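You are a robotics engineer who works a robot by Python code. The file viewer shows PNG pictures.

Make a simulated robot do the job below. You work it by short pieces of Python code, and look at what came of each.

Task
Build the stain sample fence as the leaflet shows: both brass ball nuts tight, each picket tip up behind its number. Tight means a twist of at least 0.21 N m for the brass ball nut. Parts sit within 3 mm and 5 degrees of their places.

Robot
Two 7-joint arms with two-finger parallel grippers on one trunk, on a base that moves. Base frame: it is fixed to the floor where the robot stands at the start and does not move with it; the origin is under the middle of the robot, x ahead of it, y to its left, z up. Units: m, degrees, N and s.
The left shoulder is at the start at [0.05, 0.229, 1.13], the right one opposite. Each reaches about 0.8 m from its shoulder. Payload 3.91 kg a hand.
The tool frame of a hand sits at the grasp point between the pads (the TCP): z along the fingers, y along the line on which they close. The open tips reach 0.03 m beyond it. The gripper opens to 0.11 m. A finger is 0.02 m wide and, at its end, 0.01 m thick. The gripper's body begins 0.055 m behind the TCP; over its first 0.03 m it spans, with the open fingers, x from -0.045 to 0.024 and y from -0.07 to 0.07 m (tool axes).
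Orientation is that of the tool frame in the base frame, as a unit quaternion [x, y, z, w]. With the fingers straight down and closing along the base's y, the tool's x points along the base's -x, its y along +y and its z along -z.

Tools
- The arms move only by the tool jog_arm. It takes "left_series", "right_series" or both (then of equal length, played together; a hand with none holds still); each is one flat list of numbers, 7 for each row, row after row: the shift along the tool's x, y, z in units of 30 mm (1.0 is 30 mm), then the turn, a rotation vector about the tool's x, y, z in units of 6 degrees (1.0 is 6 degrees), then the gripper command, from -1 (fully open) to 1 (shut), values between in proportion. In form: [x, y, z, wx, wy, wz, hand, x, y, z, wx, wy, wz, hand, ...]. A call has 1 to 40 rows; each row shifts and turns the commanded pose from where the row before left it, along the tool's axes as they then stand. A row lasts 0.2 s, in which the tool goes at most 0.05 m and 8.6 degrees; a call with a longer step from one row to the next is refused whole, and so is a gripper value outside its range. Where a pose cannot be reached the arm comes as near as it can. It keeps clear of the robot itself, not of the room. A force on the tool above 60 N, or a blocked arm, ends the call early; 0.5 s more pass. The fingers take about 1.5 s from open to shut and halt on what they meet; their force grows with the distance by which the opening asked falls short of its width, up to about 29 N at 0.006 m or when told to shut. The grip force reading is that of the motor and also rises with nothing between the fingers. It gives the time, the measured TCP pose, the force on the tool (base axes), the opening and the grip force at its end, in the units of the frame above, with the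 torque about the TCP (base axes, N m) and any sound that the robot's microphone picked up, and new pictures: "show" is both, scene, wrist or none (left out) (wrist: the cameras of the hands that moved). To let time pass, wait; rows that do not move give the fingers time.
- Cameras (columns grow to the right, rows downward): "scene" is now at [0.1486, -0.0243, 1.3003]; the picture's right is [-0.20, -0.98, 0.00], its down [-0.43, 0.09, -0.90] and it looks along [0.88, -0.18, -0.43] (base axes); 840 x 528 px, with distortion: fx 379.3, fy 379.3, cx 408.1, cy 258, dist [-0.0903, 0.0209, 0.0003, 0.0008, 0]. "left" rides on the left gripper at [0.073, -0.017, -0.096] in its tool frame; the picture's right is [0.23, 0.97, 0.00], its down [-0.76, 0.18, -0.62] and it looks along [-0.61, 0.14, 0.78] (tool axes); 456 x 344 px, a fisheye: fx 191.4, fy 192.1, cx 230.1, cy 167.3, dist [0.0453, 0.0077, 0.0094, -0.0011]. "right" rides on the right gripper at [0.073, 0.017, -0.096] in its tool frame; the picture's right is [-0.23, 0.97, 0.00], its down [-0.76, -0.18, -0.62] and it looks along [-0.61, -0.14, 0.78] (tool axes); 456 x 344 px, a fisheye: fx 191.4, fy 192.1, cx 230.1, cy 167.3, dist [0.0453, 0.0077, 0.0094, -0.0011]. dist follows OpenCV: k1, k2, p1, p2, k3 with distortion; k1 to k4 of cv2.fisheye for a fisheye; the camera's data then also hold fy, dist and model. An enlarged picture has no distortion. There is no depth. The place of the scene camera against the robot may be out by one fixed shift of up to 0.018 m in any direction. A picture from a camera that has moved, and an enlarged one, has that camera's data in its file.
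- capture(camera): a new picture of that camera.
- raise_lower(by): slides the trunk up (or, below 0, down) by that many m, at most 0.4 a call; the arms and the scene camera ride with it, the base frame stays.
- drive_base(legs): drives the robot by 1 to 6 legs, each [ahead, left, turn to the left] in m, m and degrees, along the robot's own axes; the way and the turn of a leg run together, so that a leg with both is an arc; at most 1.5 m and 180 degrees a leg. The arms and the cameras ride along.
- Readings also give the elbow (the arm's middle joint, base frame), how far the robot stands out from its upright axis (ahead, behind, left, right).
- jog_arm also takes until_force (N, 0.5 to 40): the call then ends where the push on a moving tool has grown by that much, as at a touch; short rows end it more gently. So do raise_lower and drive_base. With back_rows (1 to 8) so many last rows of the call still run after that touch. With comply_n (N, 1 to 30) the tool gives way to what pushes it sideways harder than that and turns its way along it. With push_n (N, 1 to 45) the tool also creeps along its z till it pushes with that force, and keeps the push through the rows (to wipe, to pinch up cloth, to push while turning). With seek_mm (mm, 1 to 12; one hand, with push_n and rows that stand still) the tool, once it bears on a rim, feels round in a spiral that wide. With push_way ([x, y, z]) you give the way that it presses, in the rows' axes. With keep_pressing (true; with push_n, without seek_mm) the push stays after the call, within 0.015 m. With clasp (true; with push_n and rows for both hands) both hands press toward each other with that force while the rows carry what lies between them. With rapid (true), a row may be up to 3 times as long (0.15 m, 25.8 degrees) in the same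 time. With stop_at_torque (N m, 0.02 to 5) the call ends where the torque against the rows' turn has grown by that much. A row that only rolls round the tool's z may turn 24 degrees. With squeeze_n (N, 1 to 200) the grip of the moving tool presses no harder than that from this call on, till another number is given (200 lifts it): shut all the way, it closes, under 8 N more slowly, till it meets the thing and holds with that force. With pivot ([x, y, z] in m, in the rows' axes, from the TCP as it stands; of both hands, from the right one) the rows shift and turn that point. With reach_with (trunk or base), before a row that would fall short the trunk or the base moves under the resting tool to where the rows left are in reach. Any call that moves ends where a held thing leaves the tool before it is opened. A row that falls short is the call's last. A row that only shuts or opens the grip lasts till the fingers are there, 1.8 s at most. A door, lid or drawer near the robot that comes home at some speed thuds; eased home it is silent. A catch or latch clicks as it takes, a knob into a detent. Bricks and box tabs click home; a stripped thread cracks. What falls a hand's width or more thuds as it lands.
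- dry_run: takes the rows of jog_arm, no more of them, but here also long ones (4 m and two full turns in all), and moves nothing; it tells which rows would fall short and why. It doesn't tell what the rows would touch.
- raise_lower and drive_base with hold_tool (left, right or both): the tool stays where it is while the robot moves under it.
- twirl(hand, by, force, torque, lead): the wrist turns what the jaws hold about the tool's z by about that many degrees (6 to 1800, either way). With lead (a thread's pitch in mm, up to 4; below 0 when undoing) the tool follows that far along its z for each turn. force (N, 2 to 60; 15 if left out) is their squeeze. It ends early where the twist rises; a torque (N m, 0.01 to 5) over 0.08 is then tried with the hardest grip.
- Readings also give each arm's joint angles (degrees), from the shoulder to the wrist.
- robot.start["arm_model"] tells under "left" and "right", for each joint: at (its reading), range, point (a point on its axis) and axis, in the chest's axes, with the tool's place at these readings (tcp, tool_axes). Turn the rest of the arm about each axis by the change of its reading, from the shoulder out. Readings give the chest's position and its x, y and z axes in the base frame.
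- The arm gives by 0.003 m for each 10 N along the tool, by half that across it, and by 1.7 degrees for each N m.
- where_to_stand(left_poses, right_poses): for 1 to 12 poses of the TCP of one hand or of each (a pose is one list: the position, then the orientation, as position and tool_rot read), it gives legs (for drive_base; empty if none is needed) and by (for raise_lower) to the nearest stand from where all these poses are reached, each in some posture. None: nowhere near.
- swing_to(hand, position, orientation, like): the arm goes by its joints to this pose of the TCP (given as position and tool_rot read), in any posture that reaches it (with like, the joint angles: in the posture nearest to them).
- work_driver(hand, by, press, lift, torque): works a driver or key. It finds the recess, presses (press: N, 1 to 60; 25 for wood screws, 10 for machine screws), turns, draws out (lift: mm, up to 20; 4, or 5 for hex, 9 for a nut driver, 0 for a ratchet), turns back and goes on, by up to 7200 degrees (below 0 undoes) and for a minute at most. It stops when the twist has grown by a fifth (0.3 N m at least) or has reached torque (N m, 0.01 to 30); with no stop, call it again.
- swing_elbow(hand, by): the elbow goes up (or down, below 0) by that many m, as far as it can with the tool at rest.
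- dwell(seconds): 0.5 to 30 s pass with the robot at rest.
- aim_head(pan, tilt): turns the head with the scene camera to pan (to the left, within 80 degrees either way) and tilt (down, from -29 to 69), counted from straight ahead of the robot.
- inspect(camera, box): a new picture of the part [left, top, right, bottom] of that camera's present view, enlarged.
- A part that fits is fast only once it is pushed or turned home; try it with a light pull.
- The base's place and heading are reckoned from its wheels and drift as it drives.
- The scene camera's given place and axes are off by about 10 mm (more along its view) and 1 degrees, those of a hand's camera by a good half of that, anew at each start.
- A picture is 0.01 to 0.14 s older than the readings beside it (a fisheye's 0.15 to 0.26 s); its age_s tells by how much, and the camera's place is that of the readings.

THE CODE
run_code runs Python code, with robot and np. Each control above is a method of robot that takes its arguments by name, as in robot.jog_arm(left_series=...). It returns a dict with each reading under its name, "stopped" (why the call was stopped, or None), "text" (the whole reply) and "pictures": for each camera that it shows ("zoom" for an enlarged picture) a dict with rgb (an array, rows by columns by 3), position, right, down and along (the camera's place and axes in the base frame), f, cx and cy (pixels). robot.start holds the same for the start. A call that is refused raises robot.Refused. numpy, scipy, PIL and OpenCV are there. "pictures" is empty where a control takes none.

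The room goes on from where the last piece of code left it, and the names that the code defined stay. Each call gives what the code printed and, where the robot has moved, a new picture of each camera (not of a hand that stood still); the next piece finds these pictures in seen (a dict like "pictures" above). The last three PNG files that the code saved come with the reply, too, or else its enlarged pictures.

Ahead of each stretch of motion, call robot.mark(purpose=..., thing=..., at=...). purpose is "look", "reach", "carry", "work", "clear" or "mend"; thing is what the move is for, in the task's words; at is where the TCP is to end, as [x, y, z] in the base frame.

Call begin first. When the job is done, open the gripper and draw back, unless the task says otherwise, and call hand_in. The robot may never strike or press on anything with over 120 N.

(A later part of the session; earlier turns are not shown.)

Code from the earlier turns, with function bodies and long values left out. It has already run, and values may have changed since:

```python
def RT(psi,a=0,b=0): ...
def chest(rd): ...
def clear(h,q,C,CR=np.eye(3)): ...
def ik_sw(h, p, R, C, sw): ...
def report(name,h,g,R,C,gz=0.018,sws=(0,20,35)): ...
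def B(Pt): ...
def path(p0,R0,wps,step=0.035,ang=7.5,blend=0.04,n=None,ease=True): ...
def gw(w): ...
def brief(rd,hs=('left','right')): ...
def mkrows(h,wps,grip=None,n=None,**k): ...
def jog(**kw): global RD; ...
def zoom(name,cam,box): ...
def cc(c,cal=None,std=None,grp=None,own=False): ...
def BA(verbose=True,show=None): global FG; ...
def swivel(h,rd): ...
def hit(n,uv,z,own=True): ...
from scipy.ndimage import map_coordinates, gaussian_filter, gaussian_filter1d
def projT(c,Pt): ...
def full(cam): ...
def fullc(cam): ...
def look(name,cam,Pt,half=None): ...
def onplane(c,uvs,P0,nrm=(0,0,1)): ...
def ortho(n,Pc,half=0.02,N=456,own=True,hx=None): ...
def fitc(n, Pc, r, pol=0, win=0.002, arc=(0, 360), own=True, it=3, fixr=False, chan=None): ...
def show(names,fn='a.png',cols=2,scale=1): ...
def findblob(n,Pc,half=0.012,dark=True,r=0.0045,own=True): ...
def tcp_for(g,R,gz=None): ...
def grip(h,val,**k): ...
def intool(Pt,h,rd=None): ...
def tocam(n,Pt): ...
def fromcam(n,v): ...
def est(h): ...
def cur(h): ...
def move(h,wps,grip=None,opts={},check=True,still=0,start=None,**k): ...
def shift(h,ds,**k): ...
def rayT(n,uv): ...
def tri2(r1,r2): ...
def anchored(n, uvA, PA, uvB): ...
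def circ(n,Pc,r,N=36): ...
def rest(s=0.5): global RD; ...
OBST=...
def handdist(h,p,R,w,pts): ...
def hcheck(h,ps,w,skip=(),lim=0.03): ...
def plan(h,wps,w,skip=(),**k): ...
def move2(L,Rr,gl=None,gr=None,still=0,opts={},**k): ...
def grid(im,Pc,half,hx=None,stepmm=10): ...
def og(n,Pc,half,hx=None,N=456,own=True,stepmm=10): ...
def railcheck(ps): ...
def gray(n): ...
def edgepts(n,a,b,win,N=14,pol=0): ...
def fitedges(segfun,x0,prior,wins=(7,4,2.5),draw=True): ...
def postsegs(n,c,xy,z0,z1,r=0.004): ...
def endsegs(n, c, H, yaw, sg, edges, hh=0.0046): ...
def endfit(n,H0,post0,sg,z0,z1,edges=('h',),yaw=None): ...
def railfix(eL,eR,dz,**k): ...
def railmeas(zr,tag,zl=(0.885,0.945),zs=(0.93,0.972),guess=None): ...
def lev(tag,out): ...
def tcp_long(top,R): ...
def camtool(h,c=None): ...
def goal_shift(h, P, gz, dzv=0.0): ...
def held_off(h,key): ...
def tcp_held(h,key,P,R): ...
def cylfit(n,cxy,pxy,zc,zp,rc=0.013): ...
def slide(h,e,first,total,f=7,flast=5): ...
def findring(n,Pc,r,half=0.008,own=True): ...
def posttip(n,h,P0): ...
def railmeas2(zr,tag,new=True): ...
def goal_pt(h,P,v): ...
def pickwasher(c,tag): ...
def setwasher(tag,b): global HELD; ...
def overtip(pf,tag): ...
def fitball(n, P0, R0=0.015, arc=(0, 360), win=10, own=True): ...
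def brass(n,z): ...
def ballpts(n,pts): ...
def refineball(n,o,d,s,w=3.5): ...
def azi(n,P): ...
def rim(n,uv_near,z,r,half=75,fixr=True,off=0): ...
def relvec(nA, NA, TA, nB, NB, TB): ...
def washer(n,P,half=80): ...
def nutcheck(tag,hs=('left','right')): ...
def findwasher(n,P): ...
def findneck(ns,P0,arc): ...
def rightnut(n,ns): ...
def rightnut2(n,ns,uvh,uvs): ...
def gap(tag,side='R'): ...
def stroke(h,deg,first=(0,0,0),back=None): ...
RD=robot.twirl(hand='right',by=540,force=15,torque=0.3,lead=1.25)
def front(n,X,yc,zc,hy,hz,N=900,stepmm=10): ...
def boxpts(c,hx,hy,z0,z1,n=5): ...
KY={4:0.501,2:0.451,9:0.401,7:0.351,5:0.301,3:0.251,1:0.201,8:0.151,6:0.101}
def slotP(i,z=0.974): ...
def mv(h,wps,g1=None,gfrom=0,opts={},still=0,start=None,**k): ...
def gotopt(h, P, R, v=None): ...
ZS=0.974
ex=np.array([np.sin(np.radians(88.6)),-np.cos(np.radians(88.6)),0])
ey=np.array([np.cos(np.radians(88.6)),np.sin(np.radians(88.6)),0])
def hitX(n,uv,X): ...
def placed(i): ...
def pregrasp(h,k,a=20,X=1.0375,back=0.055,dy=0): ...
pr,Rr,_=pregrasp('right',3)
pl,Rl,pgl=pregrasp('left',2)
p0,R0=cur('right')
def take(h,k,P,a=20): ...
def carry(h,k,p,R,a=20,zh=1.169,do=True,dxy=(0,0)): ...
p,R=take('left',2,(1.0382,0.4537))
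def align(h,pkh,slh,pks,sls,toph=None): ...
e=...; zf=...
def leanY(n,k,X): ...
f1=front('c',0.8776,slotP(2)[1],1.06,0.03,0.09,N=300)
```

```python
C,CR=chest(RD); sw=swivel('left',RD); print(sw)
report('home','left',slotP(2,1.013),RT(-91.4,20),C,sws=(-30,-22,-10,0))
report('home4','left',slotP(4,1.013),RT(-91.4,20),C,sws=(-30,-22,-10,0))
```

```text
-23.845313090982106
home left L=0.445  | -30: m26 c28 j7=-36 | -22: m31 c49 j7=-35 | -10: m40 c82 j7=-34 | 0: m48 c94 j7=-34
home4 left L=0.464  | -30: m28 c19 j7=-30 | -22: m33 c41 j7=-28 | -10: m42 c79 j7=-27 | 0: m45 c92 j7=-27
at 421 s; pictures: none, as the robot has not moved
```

```python
def insert(h,k,e,zf):
    z0=cur(h)[0][2]; tot=zf-0.847
    rd=shift(h,[[e[0],e[1],-0.002],[e[0],e[1],-(tot-0.008)]],step=0.012,blend=0.0005,opts=dict(until_force=7),ease=False)
    if not rd['stopped']:
        rd=shift(h,[[0,0,-0.014]],step=0.003,opts=dict(until_force=5),ease=False)
    d=z0-cur(h)[0][2]; print('down %.4f of %.4f'%(d,tot)); return abs(d-tot)<0.004
ok=insert('left',2,e,zf); print(ok,swivel('left',RD))
look('b','scene',slotP(2,0.96),70); look('a','right',slotP(2,0.9),45)
show(['a','b'],'a.png')
```

```text
t 427.0 stopped None chest [0.4049 0.3468 1.2823] []
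left p [0.8825 0.421  1.0386] psi -91.5 a 20.1 ytilt -0.12 w 0.0091 gf 29.3 F [-1.1  2.2  1.7] M [ 0.15 -0.01 -0.02] 
   q [64.7, 32.0, -67.2, 94.7, -99.6, 83.3, -34.5] elbow [0.7053 0.7255 1.1717] leaf clear 0.056
TEXT: ["left joints allow a turn about the tool's z of: [130.0, -210.0]", 'stops so far: 1']
t 428.5 stopped stopped in row 5 (left hand): the force on the tool changed by as much as was asked; the commanded pose now lies on the row's line, as far along as the tool got chest [0.4047 0.3465 1.2823] []
left p [0.8816 0.4212 1.0313] psi -91.6 a 20.1 ytilt -0.02 w 0.0091 gf 28.8 F [-0.6 -0.4  1.6] M [ 0.04  0.05 -0.02] 
   q [64.1, 32.1, -67.4, 94.3, -99.9, 82.5, -35.0] elbow [0.7043 0.7259 1.1711] leaf clear 0.053
TEXT: ["left joints allow a turn about the tool's z of: [130.0, -210.0]", 'stops so far: 1', "stopped in row 5 (left hand): the force on the tool changed by as much as was asked; the commanded pose now lies on the row's line, as far along as the tool got"]
down 0.1380 of 0.1399
True -21.262592456561134
at 428 s; pictures: scene, left, a.png
```

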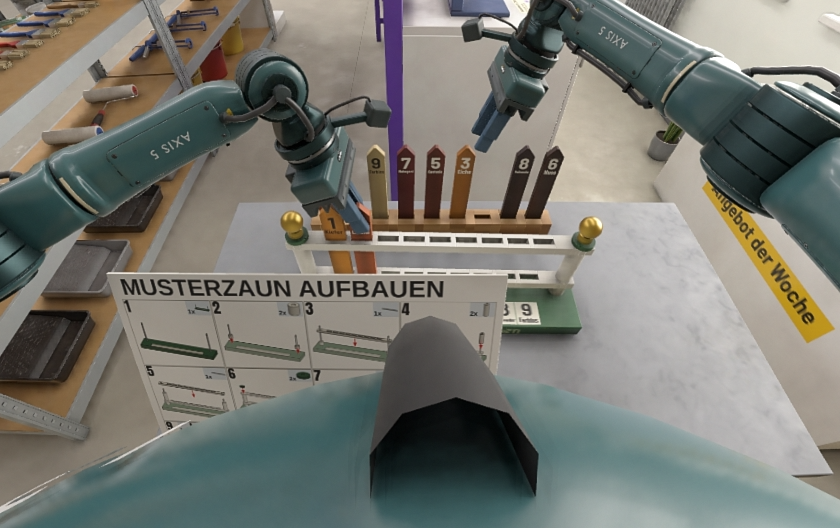

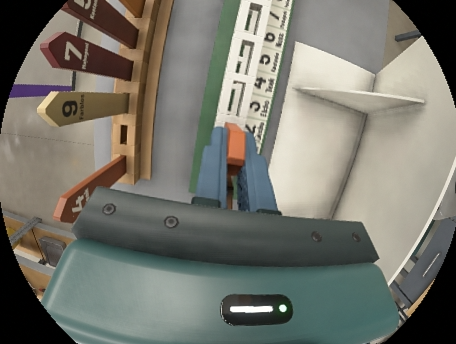

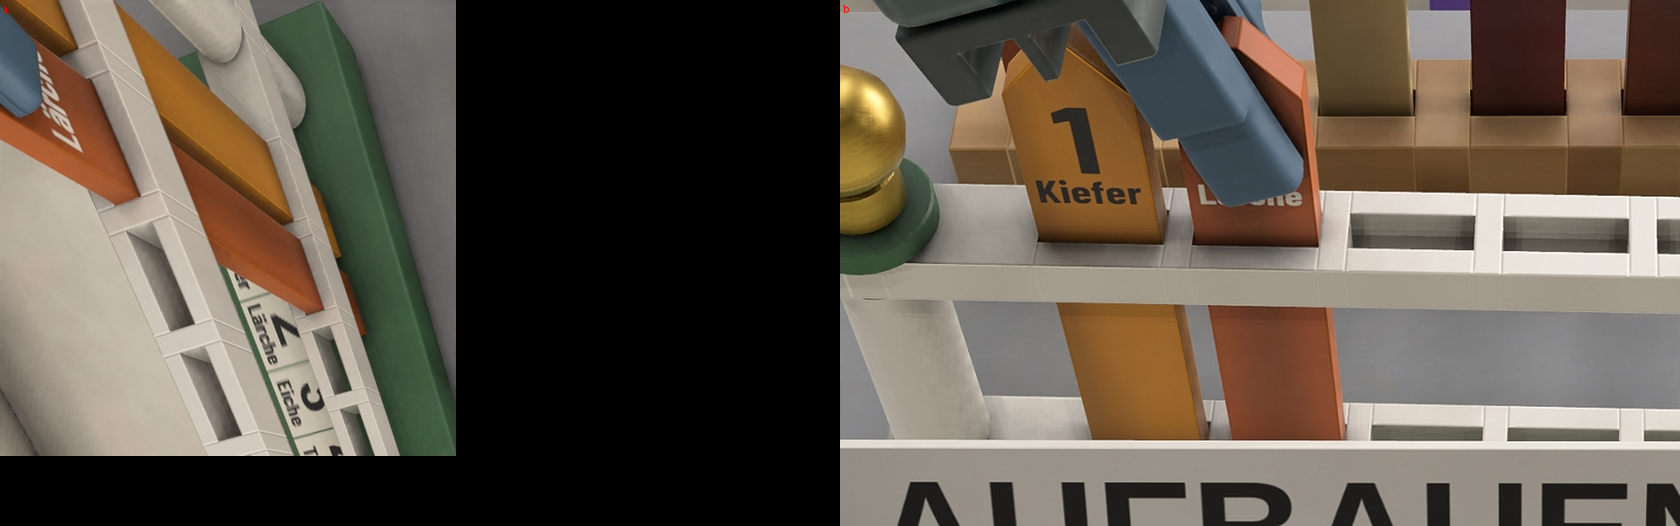

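```python
look('a','right',[1.0375,KY[3],1.0],45)
show([og('a',[1.0375,KY[3],1.0195],0.02,stepmm=5)],'a.png'); print(camtool('right')[0],cur('right')[0])
```

```text
[1.0368 0.226  1.0604] [1.0373 0.2266 1.062 ]
at 428 s; pictures: a.png
```

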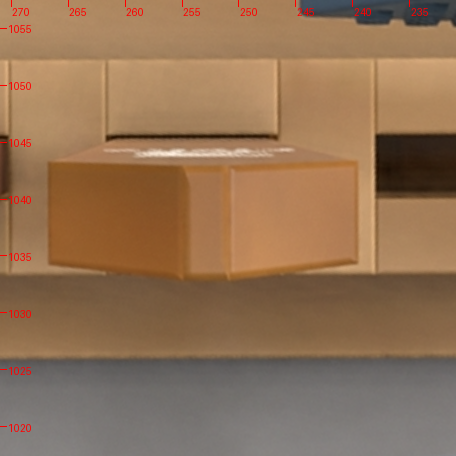

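```python
def swap(hrel,krel,knext,htake,ktake,P,a=20,anext=20,wait=None,via=None):
    # hrel lets go of krel and goes to wait for knext, while htake goes down on ktake
    placed(krel)
    R=RT(90 if htake=='right' else -90,a); p=gotopt(htake,[P[0],P[1],0.994],R)
    p0,R0=cur(hrel); up=p0-0.065*R0[:,2]
    robot.mark(purpose='clear',thing='picket %d'%krel,at=B(up))
    grip(hrel,gw(0.034))
    p0,R0=cur(hrel); up=p0-0.065*R0[:,2]
    if wait is None: pn,Rn,_=pregrasp(hrel,knext,anext)
    else: pn,Rn=wait
    w={hrel:[(up,R0),((pn+(up-pn)*0.25*np.array([1,1,0])+[0,0,0.02]) if via is None else via,Rn),(pn,Rn)],htake:[(p,R)]}
    robot.mark(purpose='reach',thing='picket %d'%ktake,at=B(p))
    move2(w['left'],w['right'],blend=0.02)
    rd=grip(htake,1.0)
    assert 0.008<rd[htake+'_width']<0.011
    del OBST['k%d'%ktake]
    return p,R
p,R=swap('left',2,4,'right',3,(1.038,0.2528)); print(p)
carry('right',3,p,R,dxy=(-0.001,0))
show(['a','b',front('c',0.8766,slotP(3)[1],1.06,0.03,0.09,N=175),'c'],'a.png')
```

```text
t 429.1 stopped None chest [0.4048 0.3466 1.2823] []
left p [0.8816 0.4211 1.0312] psi -91.6 a 20.1 ytilt -0.02 w 0.0341 gf 0.1 F [0.7 0.5 0.2] M [-0.   -0.02 -0.01] 
   q [64.0, 32.0, -67.4, 94.3, -99.9, 82.5, -35.0] elbow [0.7043 0.7259 1.1711] leaf clear 0.052
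TEXT: ["left joints allow a turn about the tool's z of: [130.0, -210.0]", 'stops so far: 1']
left 9 {'k4': (20, 'fing', 7), 's1': (11, 'fing', 0), 's2': (11, 'fing', 0)}
right 9 {'k5': (22, 'fing', 8), 'k3': (9, 'fing', 4)}
hands apart 0.25355147386941723
t 431.3 stopped None chest [0.4049 0.3465 1.2823] []
left p [1.0373 0.5258 1.0641] psi -90.1 a 20.3 ytilt -0.06 w 0.0341 gf 0.0 F [ 0.  -0.1  0. ] M [ 0.03 -0.03  0.02] 
   q [77.5, 20.3, -64.6, 41.6, -94.3, 88.3, -71.8] elbow [0.7469 0.6654 1.2258] leaf clear 0.095
right p [1.0372 0.2479 1.0122] psi 89.7 a 19.8 ytilt 0.00 w 0.0341 gf 0.1 F [-0.7  0.3 -0.1] M [0.02 0.01 0.  ] 
   q [75.7, 9.4, -70.7, 34.0, -93.2, 80.1, -69.2] elbow [0.755  0.0864 1.2114] leaf clear 0.157
TEXT: ["left joints allow a turn about the tool's z of: [100.0, -240.0]", "right joints allow a turn about the tool's z of: [240.0, -100.0]", 'stops so far: 1']
t 432.0 stopped None chest [0.4048 0.3466 1.2823] []
right p [1.0372 0.248  1.0123] psi 89.7 a 19.8 ytilt 0.00 w 0.0095 gf 28.6 F [0.5 0.2 0.1] M [-0.01  0.01  0.04] 
   q [75.7, 9.5, -70.7, 34.1, -93.2, 80.1, -69.2] elbow [0.755  0.0864 1.2114] leaf clear 0.157
TEXT: ["right joints allow a turn about the tool's z of: [240.0, -100.0]", 'stops so far: 1']
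[1.038  0.247  1.0124]
11 rows {'k5': (20, 'fing', 0)}
t 434.9 stopped None chest [0.405  0.3465 1.2823] []
right p [0.8813 0.3703 1.1671] psi 88.6 a 20.1 ytilt -0.09 w 0.0092 gf 28.8 F [-0.8 -0.2 -0.2] M [0.03 0.01 0.02] 
   q [83.4, 16.4, -69.3, 86.8, -90.7, 89.5, -19.6] elbow [0.7557 0.045  1.2549] leaf clear 0.167
TEXT: ["right joints allow a turn about the tool's z of: [190.0, -150.0]", 'stops so far: 1']
at 435 s; pictures: scene, right, left, a.png
```

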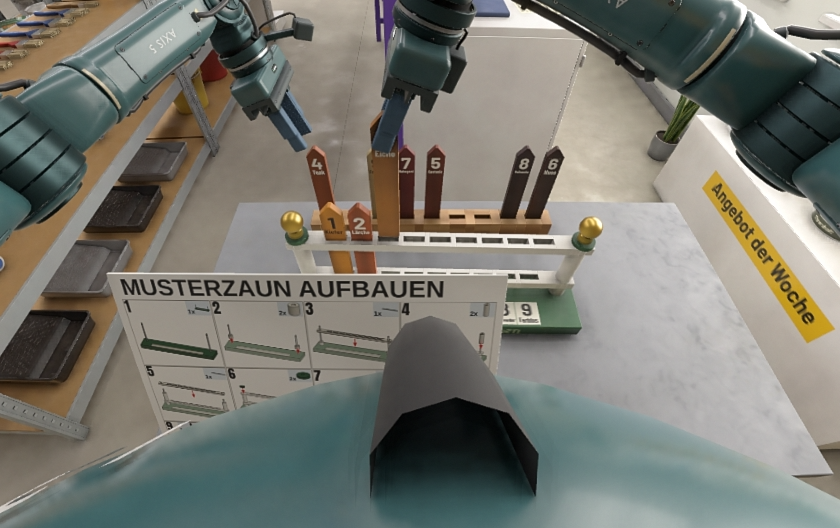

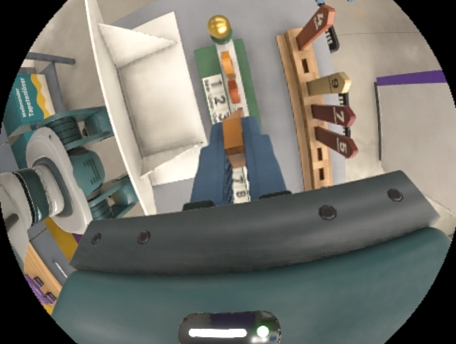

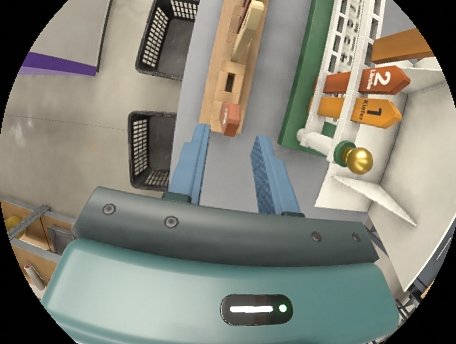

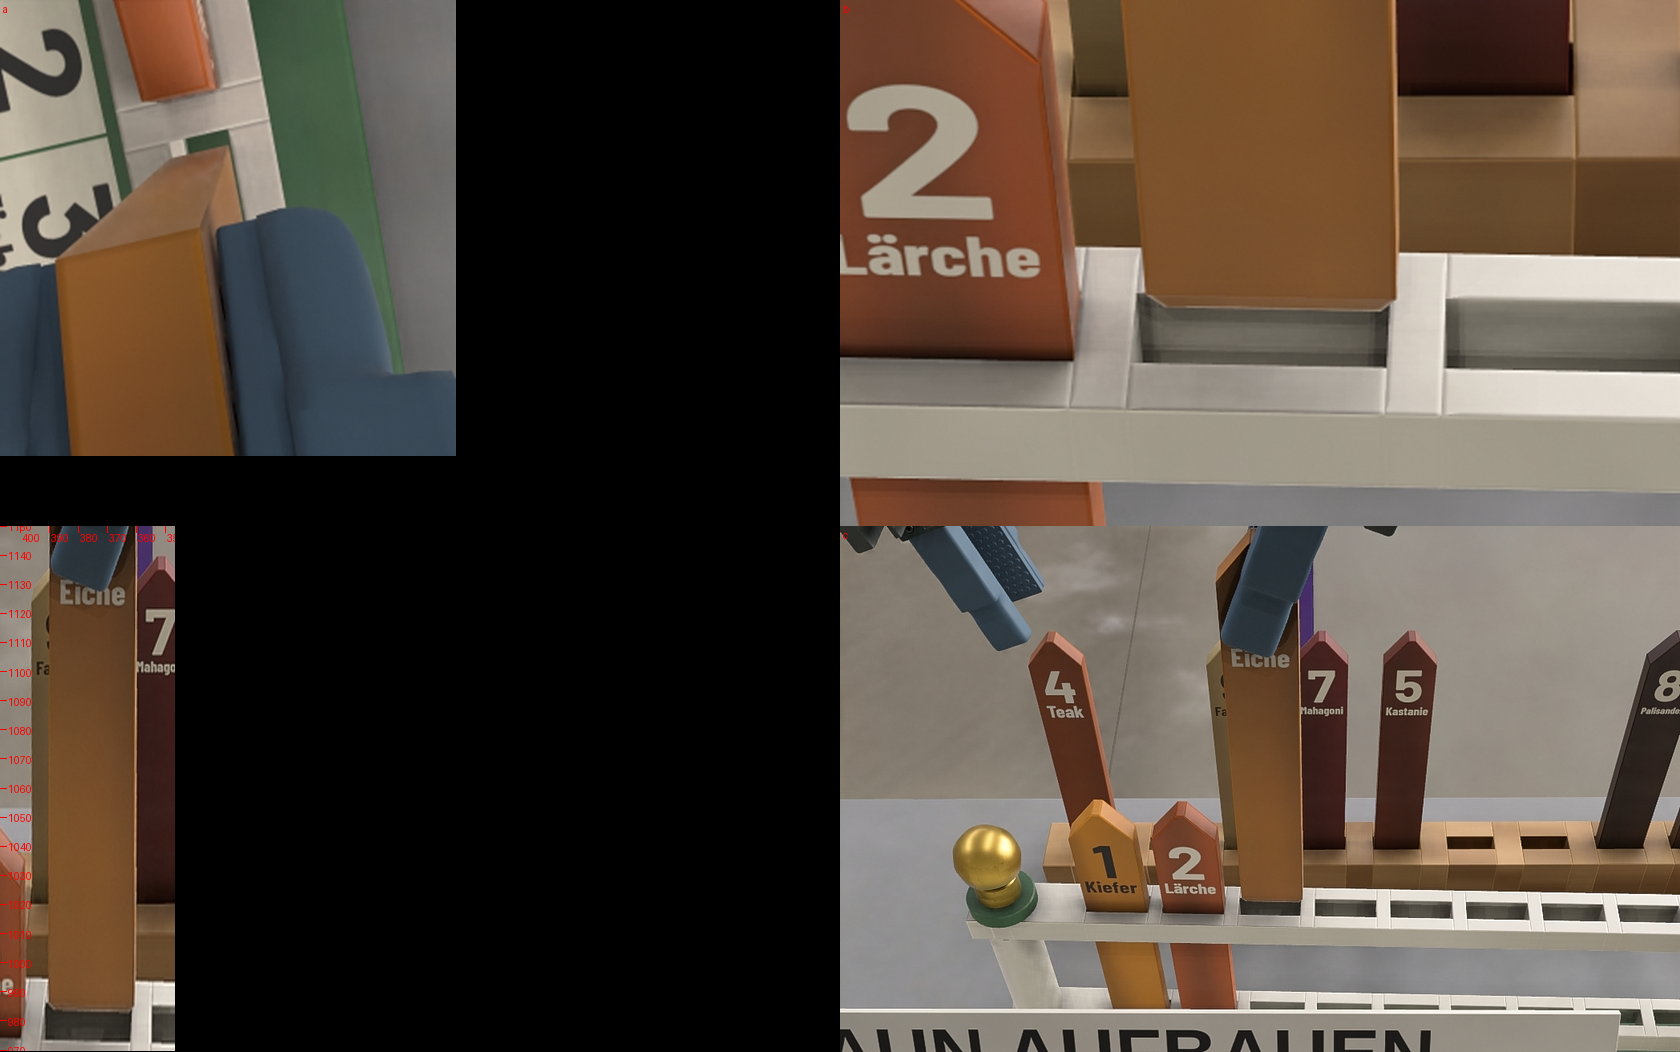

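```python
e,zf=align('right',[(170,159),(228,146)],[(168,142),(229,129)],[(307,294),(557,299)],[(297,293),(549,298),(295,362),(546,367)],[(56,260),(200,228)]); print(e)
assert np.abs(e).max()<0.004
ok=insert('right',3,e,zf); print(ok)
look('b','scene',slotP(3,0.96),70); look('k','left',slotP(3,0.9),45)
look('a','left',[1.0375,KY[4],1.0],45)
show(['k','b',og('a',[1.0375,KY[4],1.0195],0.02,stepmm=5)],'a.png')
```

```text
dX -0.0 dY scene -1.9 hand -2.0  foot z 0.9830 width 29.7 thick 10.0 slot [0.8813 0.3773 0.974 ] [0.8814 0.3946 0.974 ]
top-foot [  1.   -0.8 174. ]
[0.0001 0.002 ]
t 440.5 stopped None chest [0.4048 0.3463 1.2823] []
right p [0.8812 0.3739 1.0378] psi 88.6 a 19.6 ytilt -0.16 w 0.0092 gf 28.6 F [-0.7 -1.2 -0.1] M [-0.18 -0.    0.02] 
   q [71.8, 17.2, -76.8, 86.4, -100.2, 78.1, -23.0] elbow [0.7417 0.0446 1.192 ] leaf clear 0.095
TEXT: ["right joints allow a turn about the tool's z of: [200.0, -150.0]", 'stops so far: 1']
t 442.2 stopped stopped in row 5 (right hand): the force on the tool changed by as much as was asked; the commanded pose now lies on the row's line, as far along as the tool got chest [0.4047 0.3465 1.2823] []
right p [0.8815 0.3726 1.0325] psi 88.6 a 20.0 ytilt -0.06 w 0.0092 gf 29.0 F [-0.3 -0.4  0.5] M [-0.05 -0.03 -0.03] 
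   q [71.0, 17.5, -77.1, 86.4, -100.6, 77.1, -23.4] elbow [0.7419 0.0442 1.1865] leaf clear 0.093
TEXT: ["right joints allow a turn about the tool's z of: [200.0, -150.0]", 'stops so far: 1', "stopped in row 5 (right hand): the force on the tool changed by as much as was asked; the commanded pose now lies on the row's line, as far along as the tool got"]
down 0.1364 of 0.1360
True
at 442 s; pictures: scene, right, a.png
```

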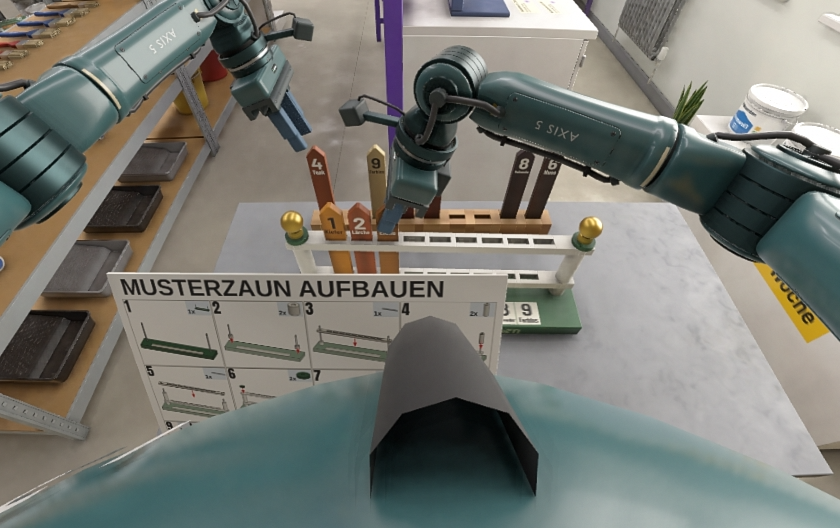

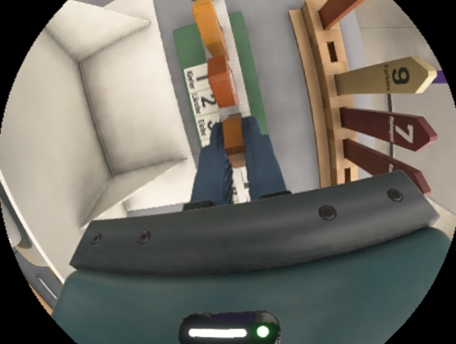

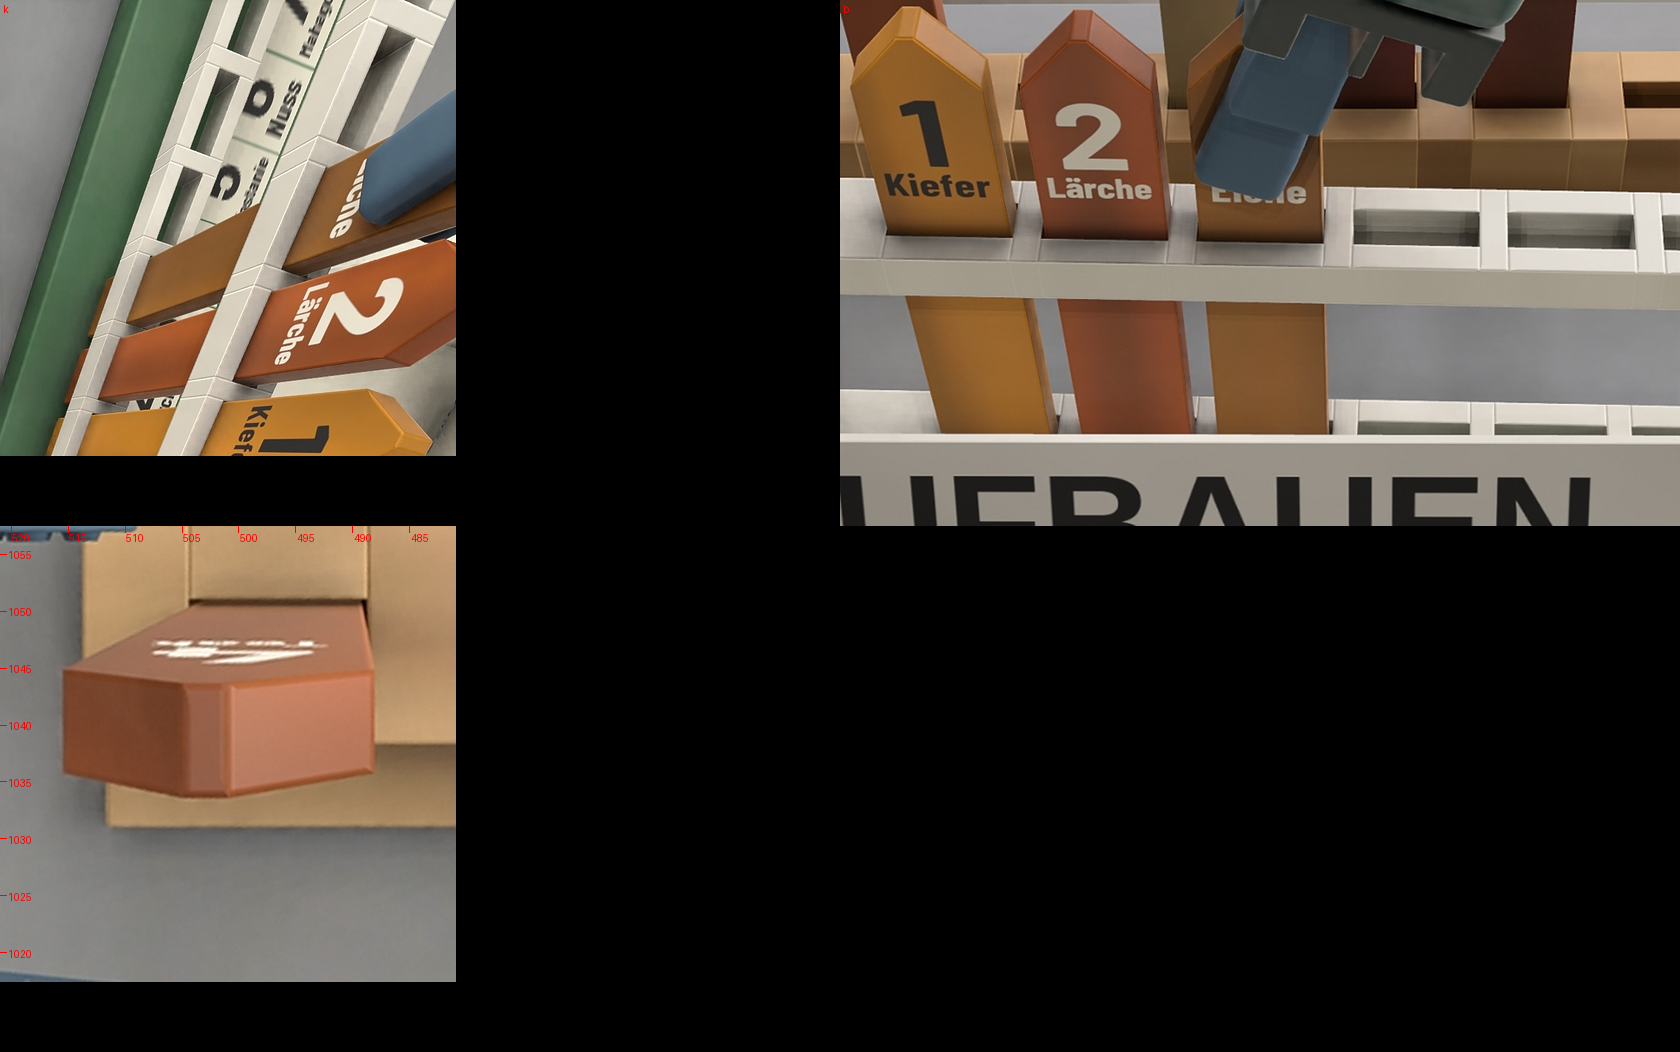

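```python
C,CR=chest(RD)
for a in(24,28,32): report('k5 a%d'%a,'right',[1.038,0.302,0.994],RT(90,a),C,sws=(-15,0))
p,R=swap('right',3,5,'left',4,(1.0387,0.5025),anext=28); print(p)
carry('left',4,p,R)
show(['a','b',front('c',0.8756,slotP(4)[1],1.06,0.03,0.09,N=175),'c'],'a.png')
print(swivel('left',RD))
```

```text
k5 a24 right L=0.600  | -15: m27 c140 j7=-69 | 0: m27 c150 j7=-70
k5 a28 right L=0.599  | -15: m28 c143 j7=-71 | 0: m28 c153 j7=-72
k5 a32 right L=0.599  | -15: m28 c145 j7=-73 | 0: m28 c156 j7=-75
t 442.9 stopped None chest [0.4048 0.3466 1.2823] []
right p [0.8815 0.3726 1.0325] psi 88.6 a 20.0 ytilt -0.06 w 0.0342 gf 0.0 F [-0.   0.1  0.1] M [-0.01 -0.    0.02] 
   q [71.0, 17.6, -77.1, 86.4, -100.6, 77.1, -23.4] elbow [0.7419 0.0442 1.1865] leaf clear 0.093
TEXT: ["right joints allow a turn about the tool's z of: [200.0, -150.0]", 'stops so far: 1']
left 9 {'k4': (8, 'fing', 8)}
right 9 {'k5': (21, 'fing', 7), 's2': (18, 'fing', 0), 's3': (11, 'fing', 0)}
hands apart 0.22337691463876294
t 445.2 stopped None chest [0.4049 0.3465 1.2823] []
left p [1.0366 0.5068 1.011 ] psi -90.1 a 20.2 ytilt -0.13 w 0.0341 gf 0.1 F [ 0.6  0.  -0.2] M [-0.01 -0.    0.05] 
   q [73.4, 17.0, -65.9, 38.0, -95.4, 82.7, -73.4] elbow [0.744  0.6477 1.2043] leaf clear 0.073
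right p [1.0375 0.267  1.0581] psi 90.0 a 28.1 ytilt 0.01 w 0.0342 gf 0.0 F [-0.6  0.1 -0.1] M [-0.01 -0.    0.02] 
   q [77.7, 11.0, -67.7, 37.3, -87.1, 81.1, -68.3] elbow [0.7561 0.0768 1.2204] leaf clear 0.173
TEXT: ["left joints allow a turn about the tool's z of: [90.0, -240.0]", "right joints allow a turn about the tool's z of: [240.0, -100.0]", 'stops so far: 1']
t 445.9 stopped None chest [0.4049 0.3465 1.2823] []
left p [1.0365 0.5068 1.0109] psi -90.1 a 20.2 ytilt -0.13 w 0.0095 gf 28.9 F [-0.5 -0.  -0.2] M [ 0.02 -0.01  0.01] 
   q [73.4, 17.0, -65.9, 38.1, -95.4, 82.7, -73.4] elbow [0.744  0.6477 1.2043] leaf clear 0.073
TEXT: ["left joints allow a turn about the tool's z of: [90.0, -240.0]", 'stops so far: 1']
[1.0371 0.5075 1.0101]
12 rows {}
t 449.0 stopped None chest [0.405  0.3465 1.2823] []
left p [0.88   0.3454 1.1697] psi -91.4 a 20.2 ytilt -0.03 w 0.0095 gf 29.5 F [-0.4 -0.2  0. ] M [0.01 0.   0.02] 
   q [80.5, 19.2, -65.0, 89.1, -91.5, 93.0, -23.4] elbow [0.7503 0.661  1.2421] leaf clear 0.111
TEXT: ["left joints allow a turn about the tool's z of: [140.0, -190.0]", 'stops so far: 1']
-22.15628489168391
at 449 s; pictures: scene, right, left, a.png
```

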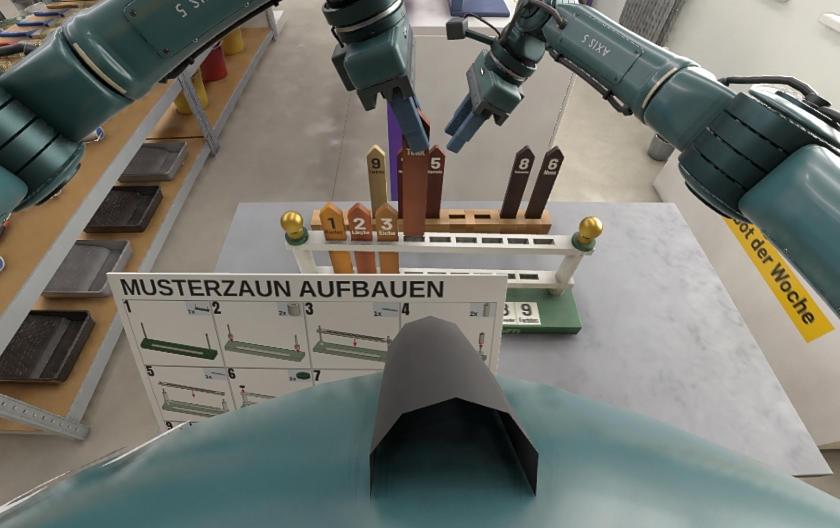

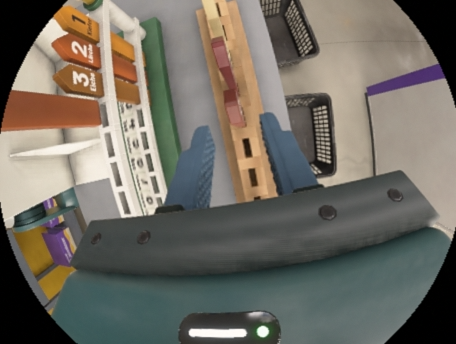

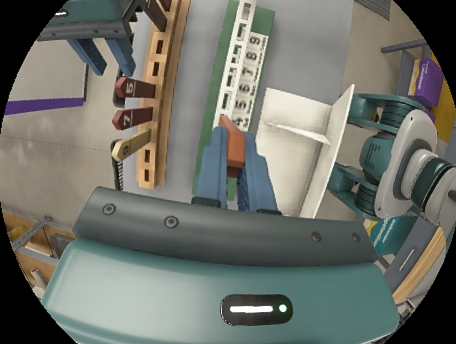

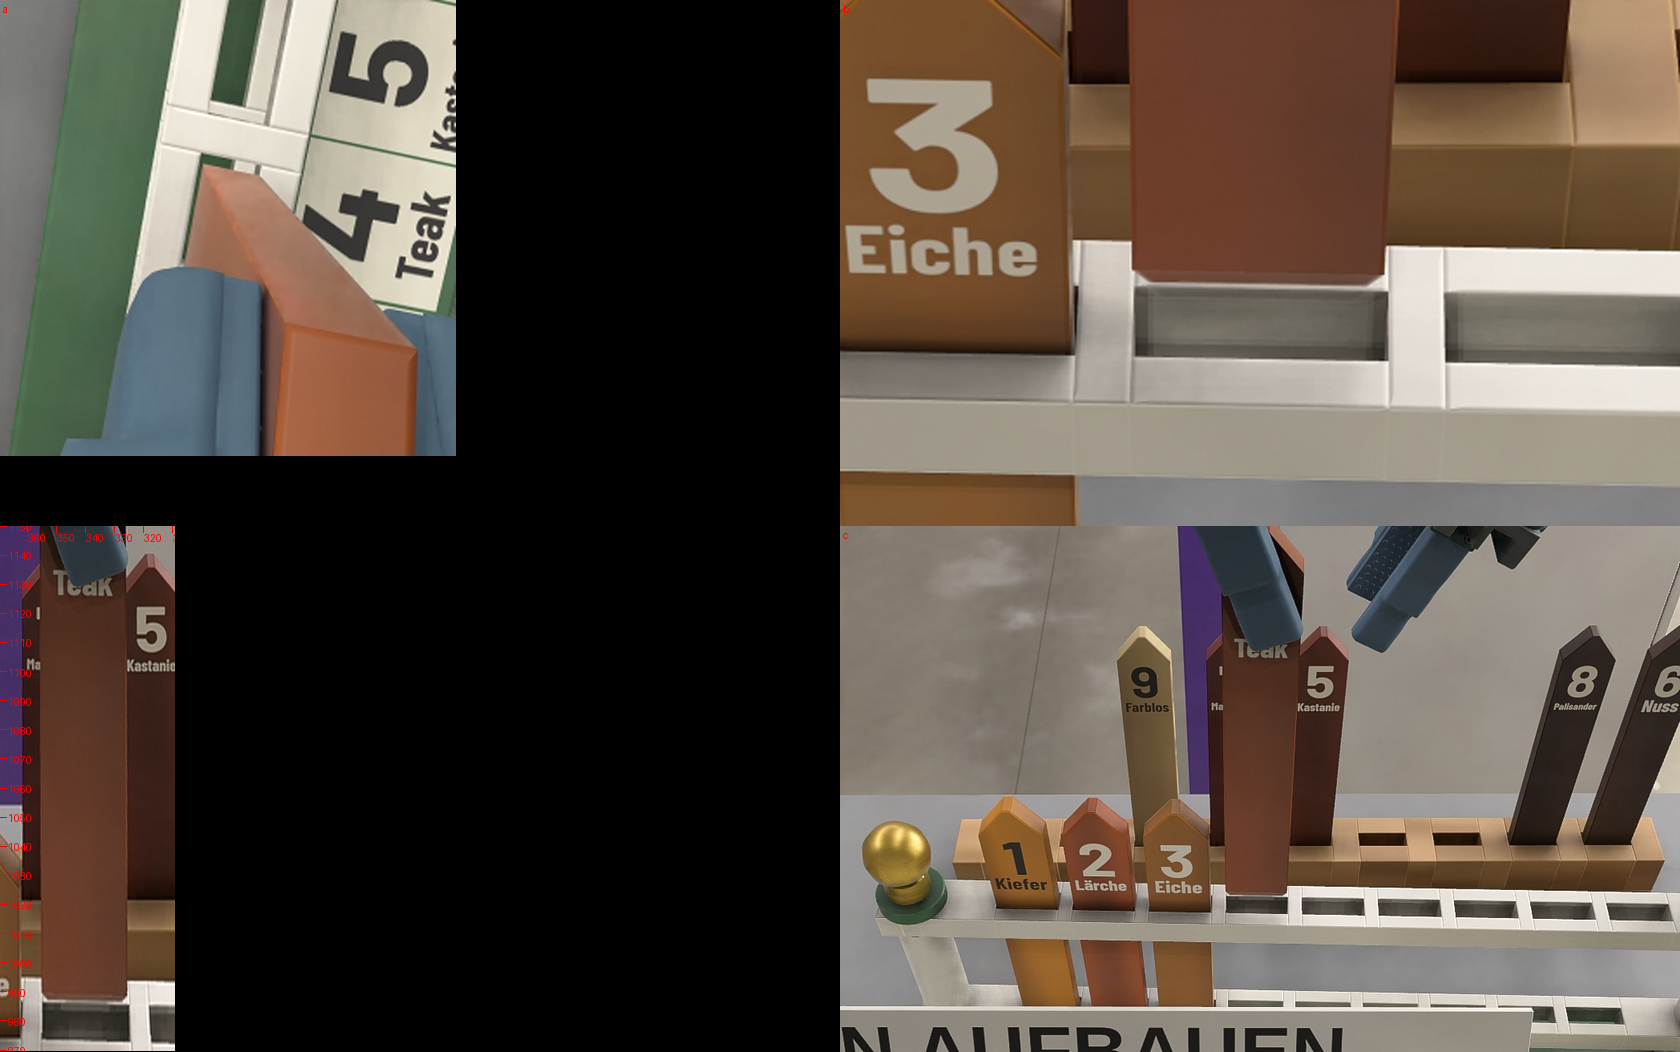

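```python
e,zf=align('left',[(204,165),(262,177)],[(201,153),(261,165)],[(292,269),(545,274)],[(295,285),(549,291),(295,355),(549,360)],[(285,321),(417,348)]); print(e)
assert np.abs(e).max()<0.004
ok=insert('left',4,e,zf); print(ok)
look('b','scene',slotP(4,0.96),70); look('k','right',slotP(4,0.9),45)
look('a','right',[1.0375,KY[5],1.0],45)
show(['k','b',og('a',[1.0375,KY[5],1.0195],0.02,stepmm=5)],'a.png')
```

```text
dX 0.1 dY scene 0.6 hand 0.6  foot z 0.9861 width 29.9 thick 10.2 slot [0.8805 0.3395 0.974 ] [0.8819 0.3252 0.974 ]
top-foot [ -0.8  -0.1 174. ]
[-0.0001 -0.0006]
t 454.7 stopped None chest [0.4042 0.3466 1.284 ] []
left p [0.8796 0.3447 1.0391] psi -91.4 a 20.2 ytilt 0.06 w 0.0095 gf 28.9 F [-0.6 -0.4  0.6] M [0.04 0.12 0.01] 
   q [67.3, 20.6, -71.1, 88.8, -102.1, 81.6, -28.3] elbow [0.7318 0.665  1.1751] leaf clear 0.046
TEXT: ["left joints allow a turn about the tool's z of: [140.0, -220.0]", 'stops so far: 1']
t 456.2 stopped stopped in row 5 (left hand): the force on the tool changed by as much as was asked; the commanded pose now lies on the row's line, as far along as the tool got chest [0.404  0.3467 1.284 ] []
left p [0.8805 0.3458 1.0312] psi -91.4 a 20.2 ytilt -0.03 w 0.0095 gf 29.1 F [-0.9  0.3  0.3] M [-0.03  0.06  0.  ] 
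   q [66.6, 20.6, -71.5, 88.5, -102.7, 80.8, -28.7] elbow [0.7289 0.6664 1.1717] leaf clear 0.042
TEXT: ["left joints allow a turn about the tool's z of: [140.0, -220.0]", 'stops so far: 1', "stopped in row 5 (left hand): the force on the tool changed by as much as was asked; the commanded pose now lies on the row's line, as far along as the tool got"]
down 0.1388 of 0.1391
True
at 456 s; pictures: scene, left, a.png
```

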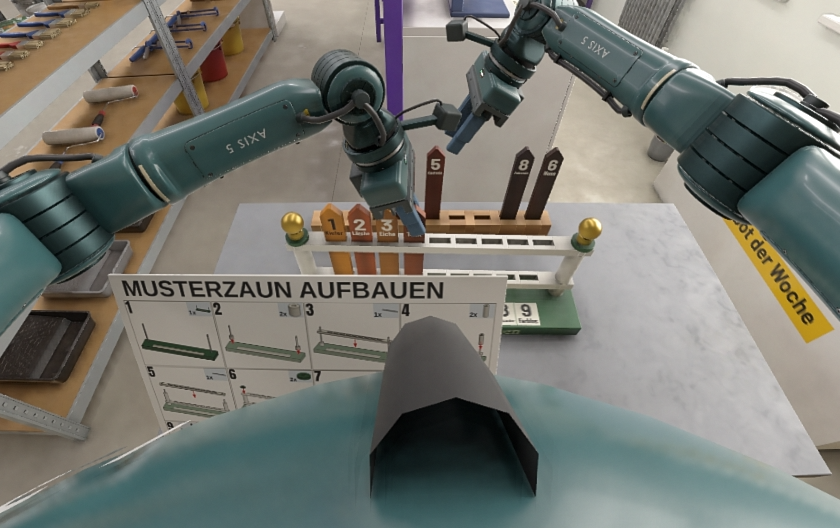

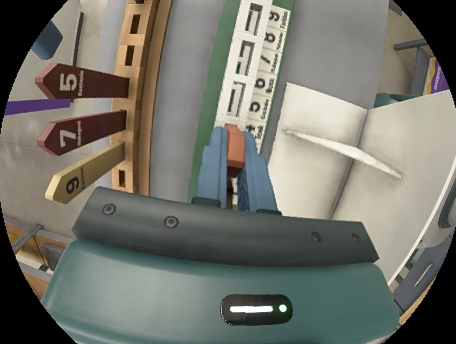

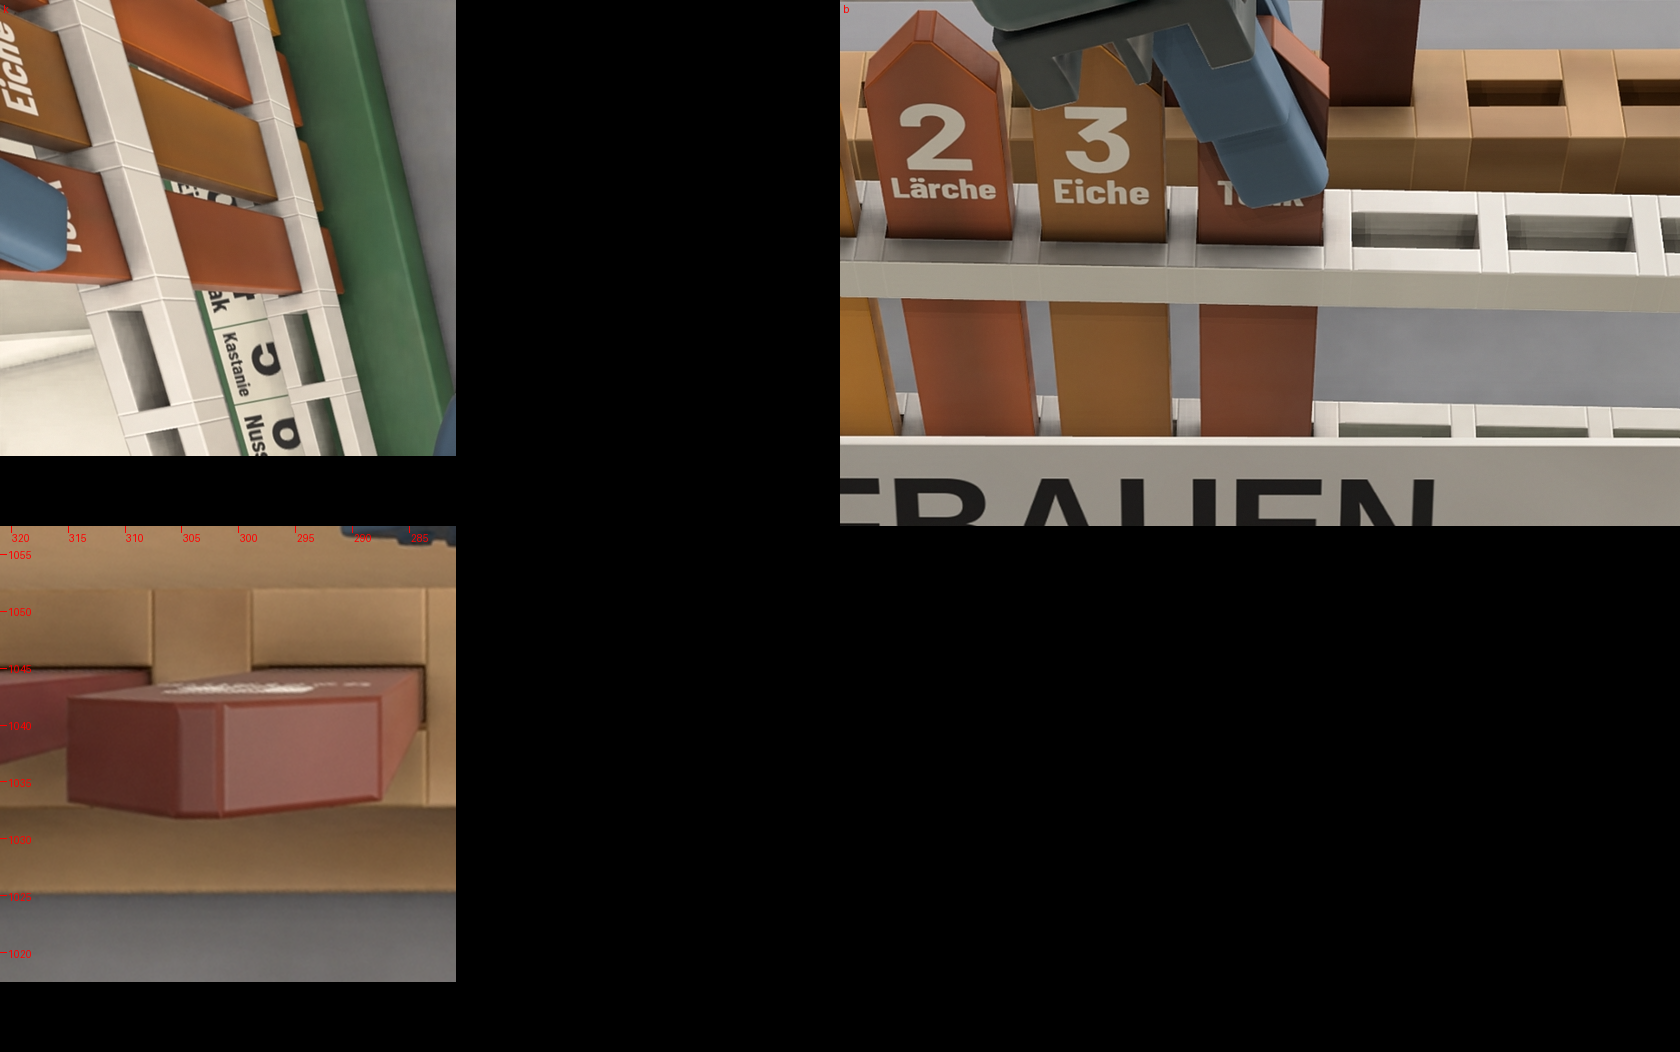

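```python
C,CR=chest(RD)
report('k5 a22','right',[1.037,0.3033,0.994],RT(90,22),C,sws=(-15,0))
p,R=swap('left',4,7,'right',5,(1.037,0.3033),a=22,wait=(np.array([1.02,0.48,1.075]),RT(-90,20))); print(p)
carry('right',5,p,R,a=22,dxy=(-0.001,0.001))
show(['a','b',front('c',0.8746,slotP(5)[1],1.06,0.03,0.09,N=175),'c'],'a.png')
```

```text
k5 a22 right L=0.601  | -15: m26 c138 j7=-68 | 0: m26 c148 j7=-69
t 457.6 stopped None chest [0.4042 0.3466 1.284 ] []
left p [0.8811 0.3441 1.0306] psi -91.4 a 20.2 ytilt -0.03 w 0.0342 gf 0.0 F [-0.1 -0.1  0.3] M [ 0.01  0.01 -0.04] 
   q [66.6, 20.6, -71.5, 88.3, -102.6, 80.8, -28.8] elbow [0.7289 0.6664 1.1717] leaf clear 0.042
TEXT: ["left joints allow a turn about the tool's z of: [140.0, -220.0]", 'stops so far: 1']
left 9 {'s2': (20, 'fing', 3), 's3': (12, 'fing', 0), 's4': (12, 'fing', 0)}
right 9 {'k7': (21, 'fing', 8), 'k5': (8, 'fing', 8)}
hands apart 0.17494195263933202
t 460.4 stopped None chest [0.4042 0.3466 1.284 ] []
left p [1.0202 0.4789 1.074 ] psi -90.0 a 19.9 ytilt 0.02 w 0.0342 gf 0.1 F [ 0.2 -0.4  0.1] M [-0.    0.05  0.01] 
   q [77.0, 20.1, -66.2, 51.1, -94.0, 87.5, -62.1] elbow [0.7476 0.6661 1.2247] leaf clear 0.094
right p [1.0376 0.2961 1.0109] psi 90.0 a 22.1 ytilt 0.35 w 0.0342 gf 0.0 F [-0.6 -0.3 -0.5] M [-0.03 -0.01  0.  ] 
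   q [76.1, 2.9, -71.9, 28.5, -91.2, 77.1, -69.1] elbow [0.7543 0.1199 1.2172] leaf clear 0.134
TEXT: ["left joints allow a turn about the tool's z of: [110.0, -230.0]", "right joints allow a turn about the tool's z of: [240.0, -100.0]", 'stops so far: 1']
t 461.2 stopped None chest [0.4043 0.3467 1.284 ] []
right p [1.0376 0.2961 1.0107] psi 90.0 a 22.1 ytilt 0.35 w 0.0092 gf 29.1 F [0.5 0.2 0.3] M [ 0.01  0.   -0.01] 
   q [76.1, 2.9, -71.9, 28.5, -91.2, 77.1, -69.1] elbow [0.7543 0.1199 1.2172] leaf clear 0.134
TEXT: ["right joints allow a turn about the tool's z of: [240.0, -100.0]", 'stops so far: 1']
[1.0367 0.2969 1.0094]
10 rows {'k7': (20, 'fing', 0)}
t 463.9 stopped None chest [0.4043 0.3467 1.284 ] []
right p [0.8793 0.2969 1.1668] psi 88.7 a 21.9 ytilt -0.20 w 0.0092 gf 29.0 F [ 0.4  1.1 -1.3] M [-0.02  0.02 -0.06] 
   q [81.8, 29.3, -68.0, 94.6, -86.6, 88.6, -24.4] elbow [ 0.7296 -0.0185  1.2507] leaf clear 0.164
TEXT: ["right joints allow a turn about the tool's z of: [190.0, -140.0]", 'stops so far: 1']
at 464 s; pictures: scene, right, left, a.png
```

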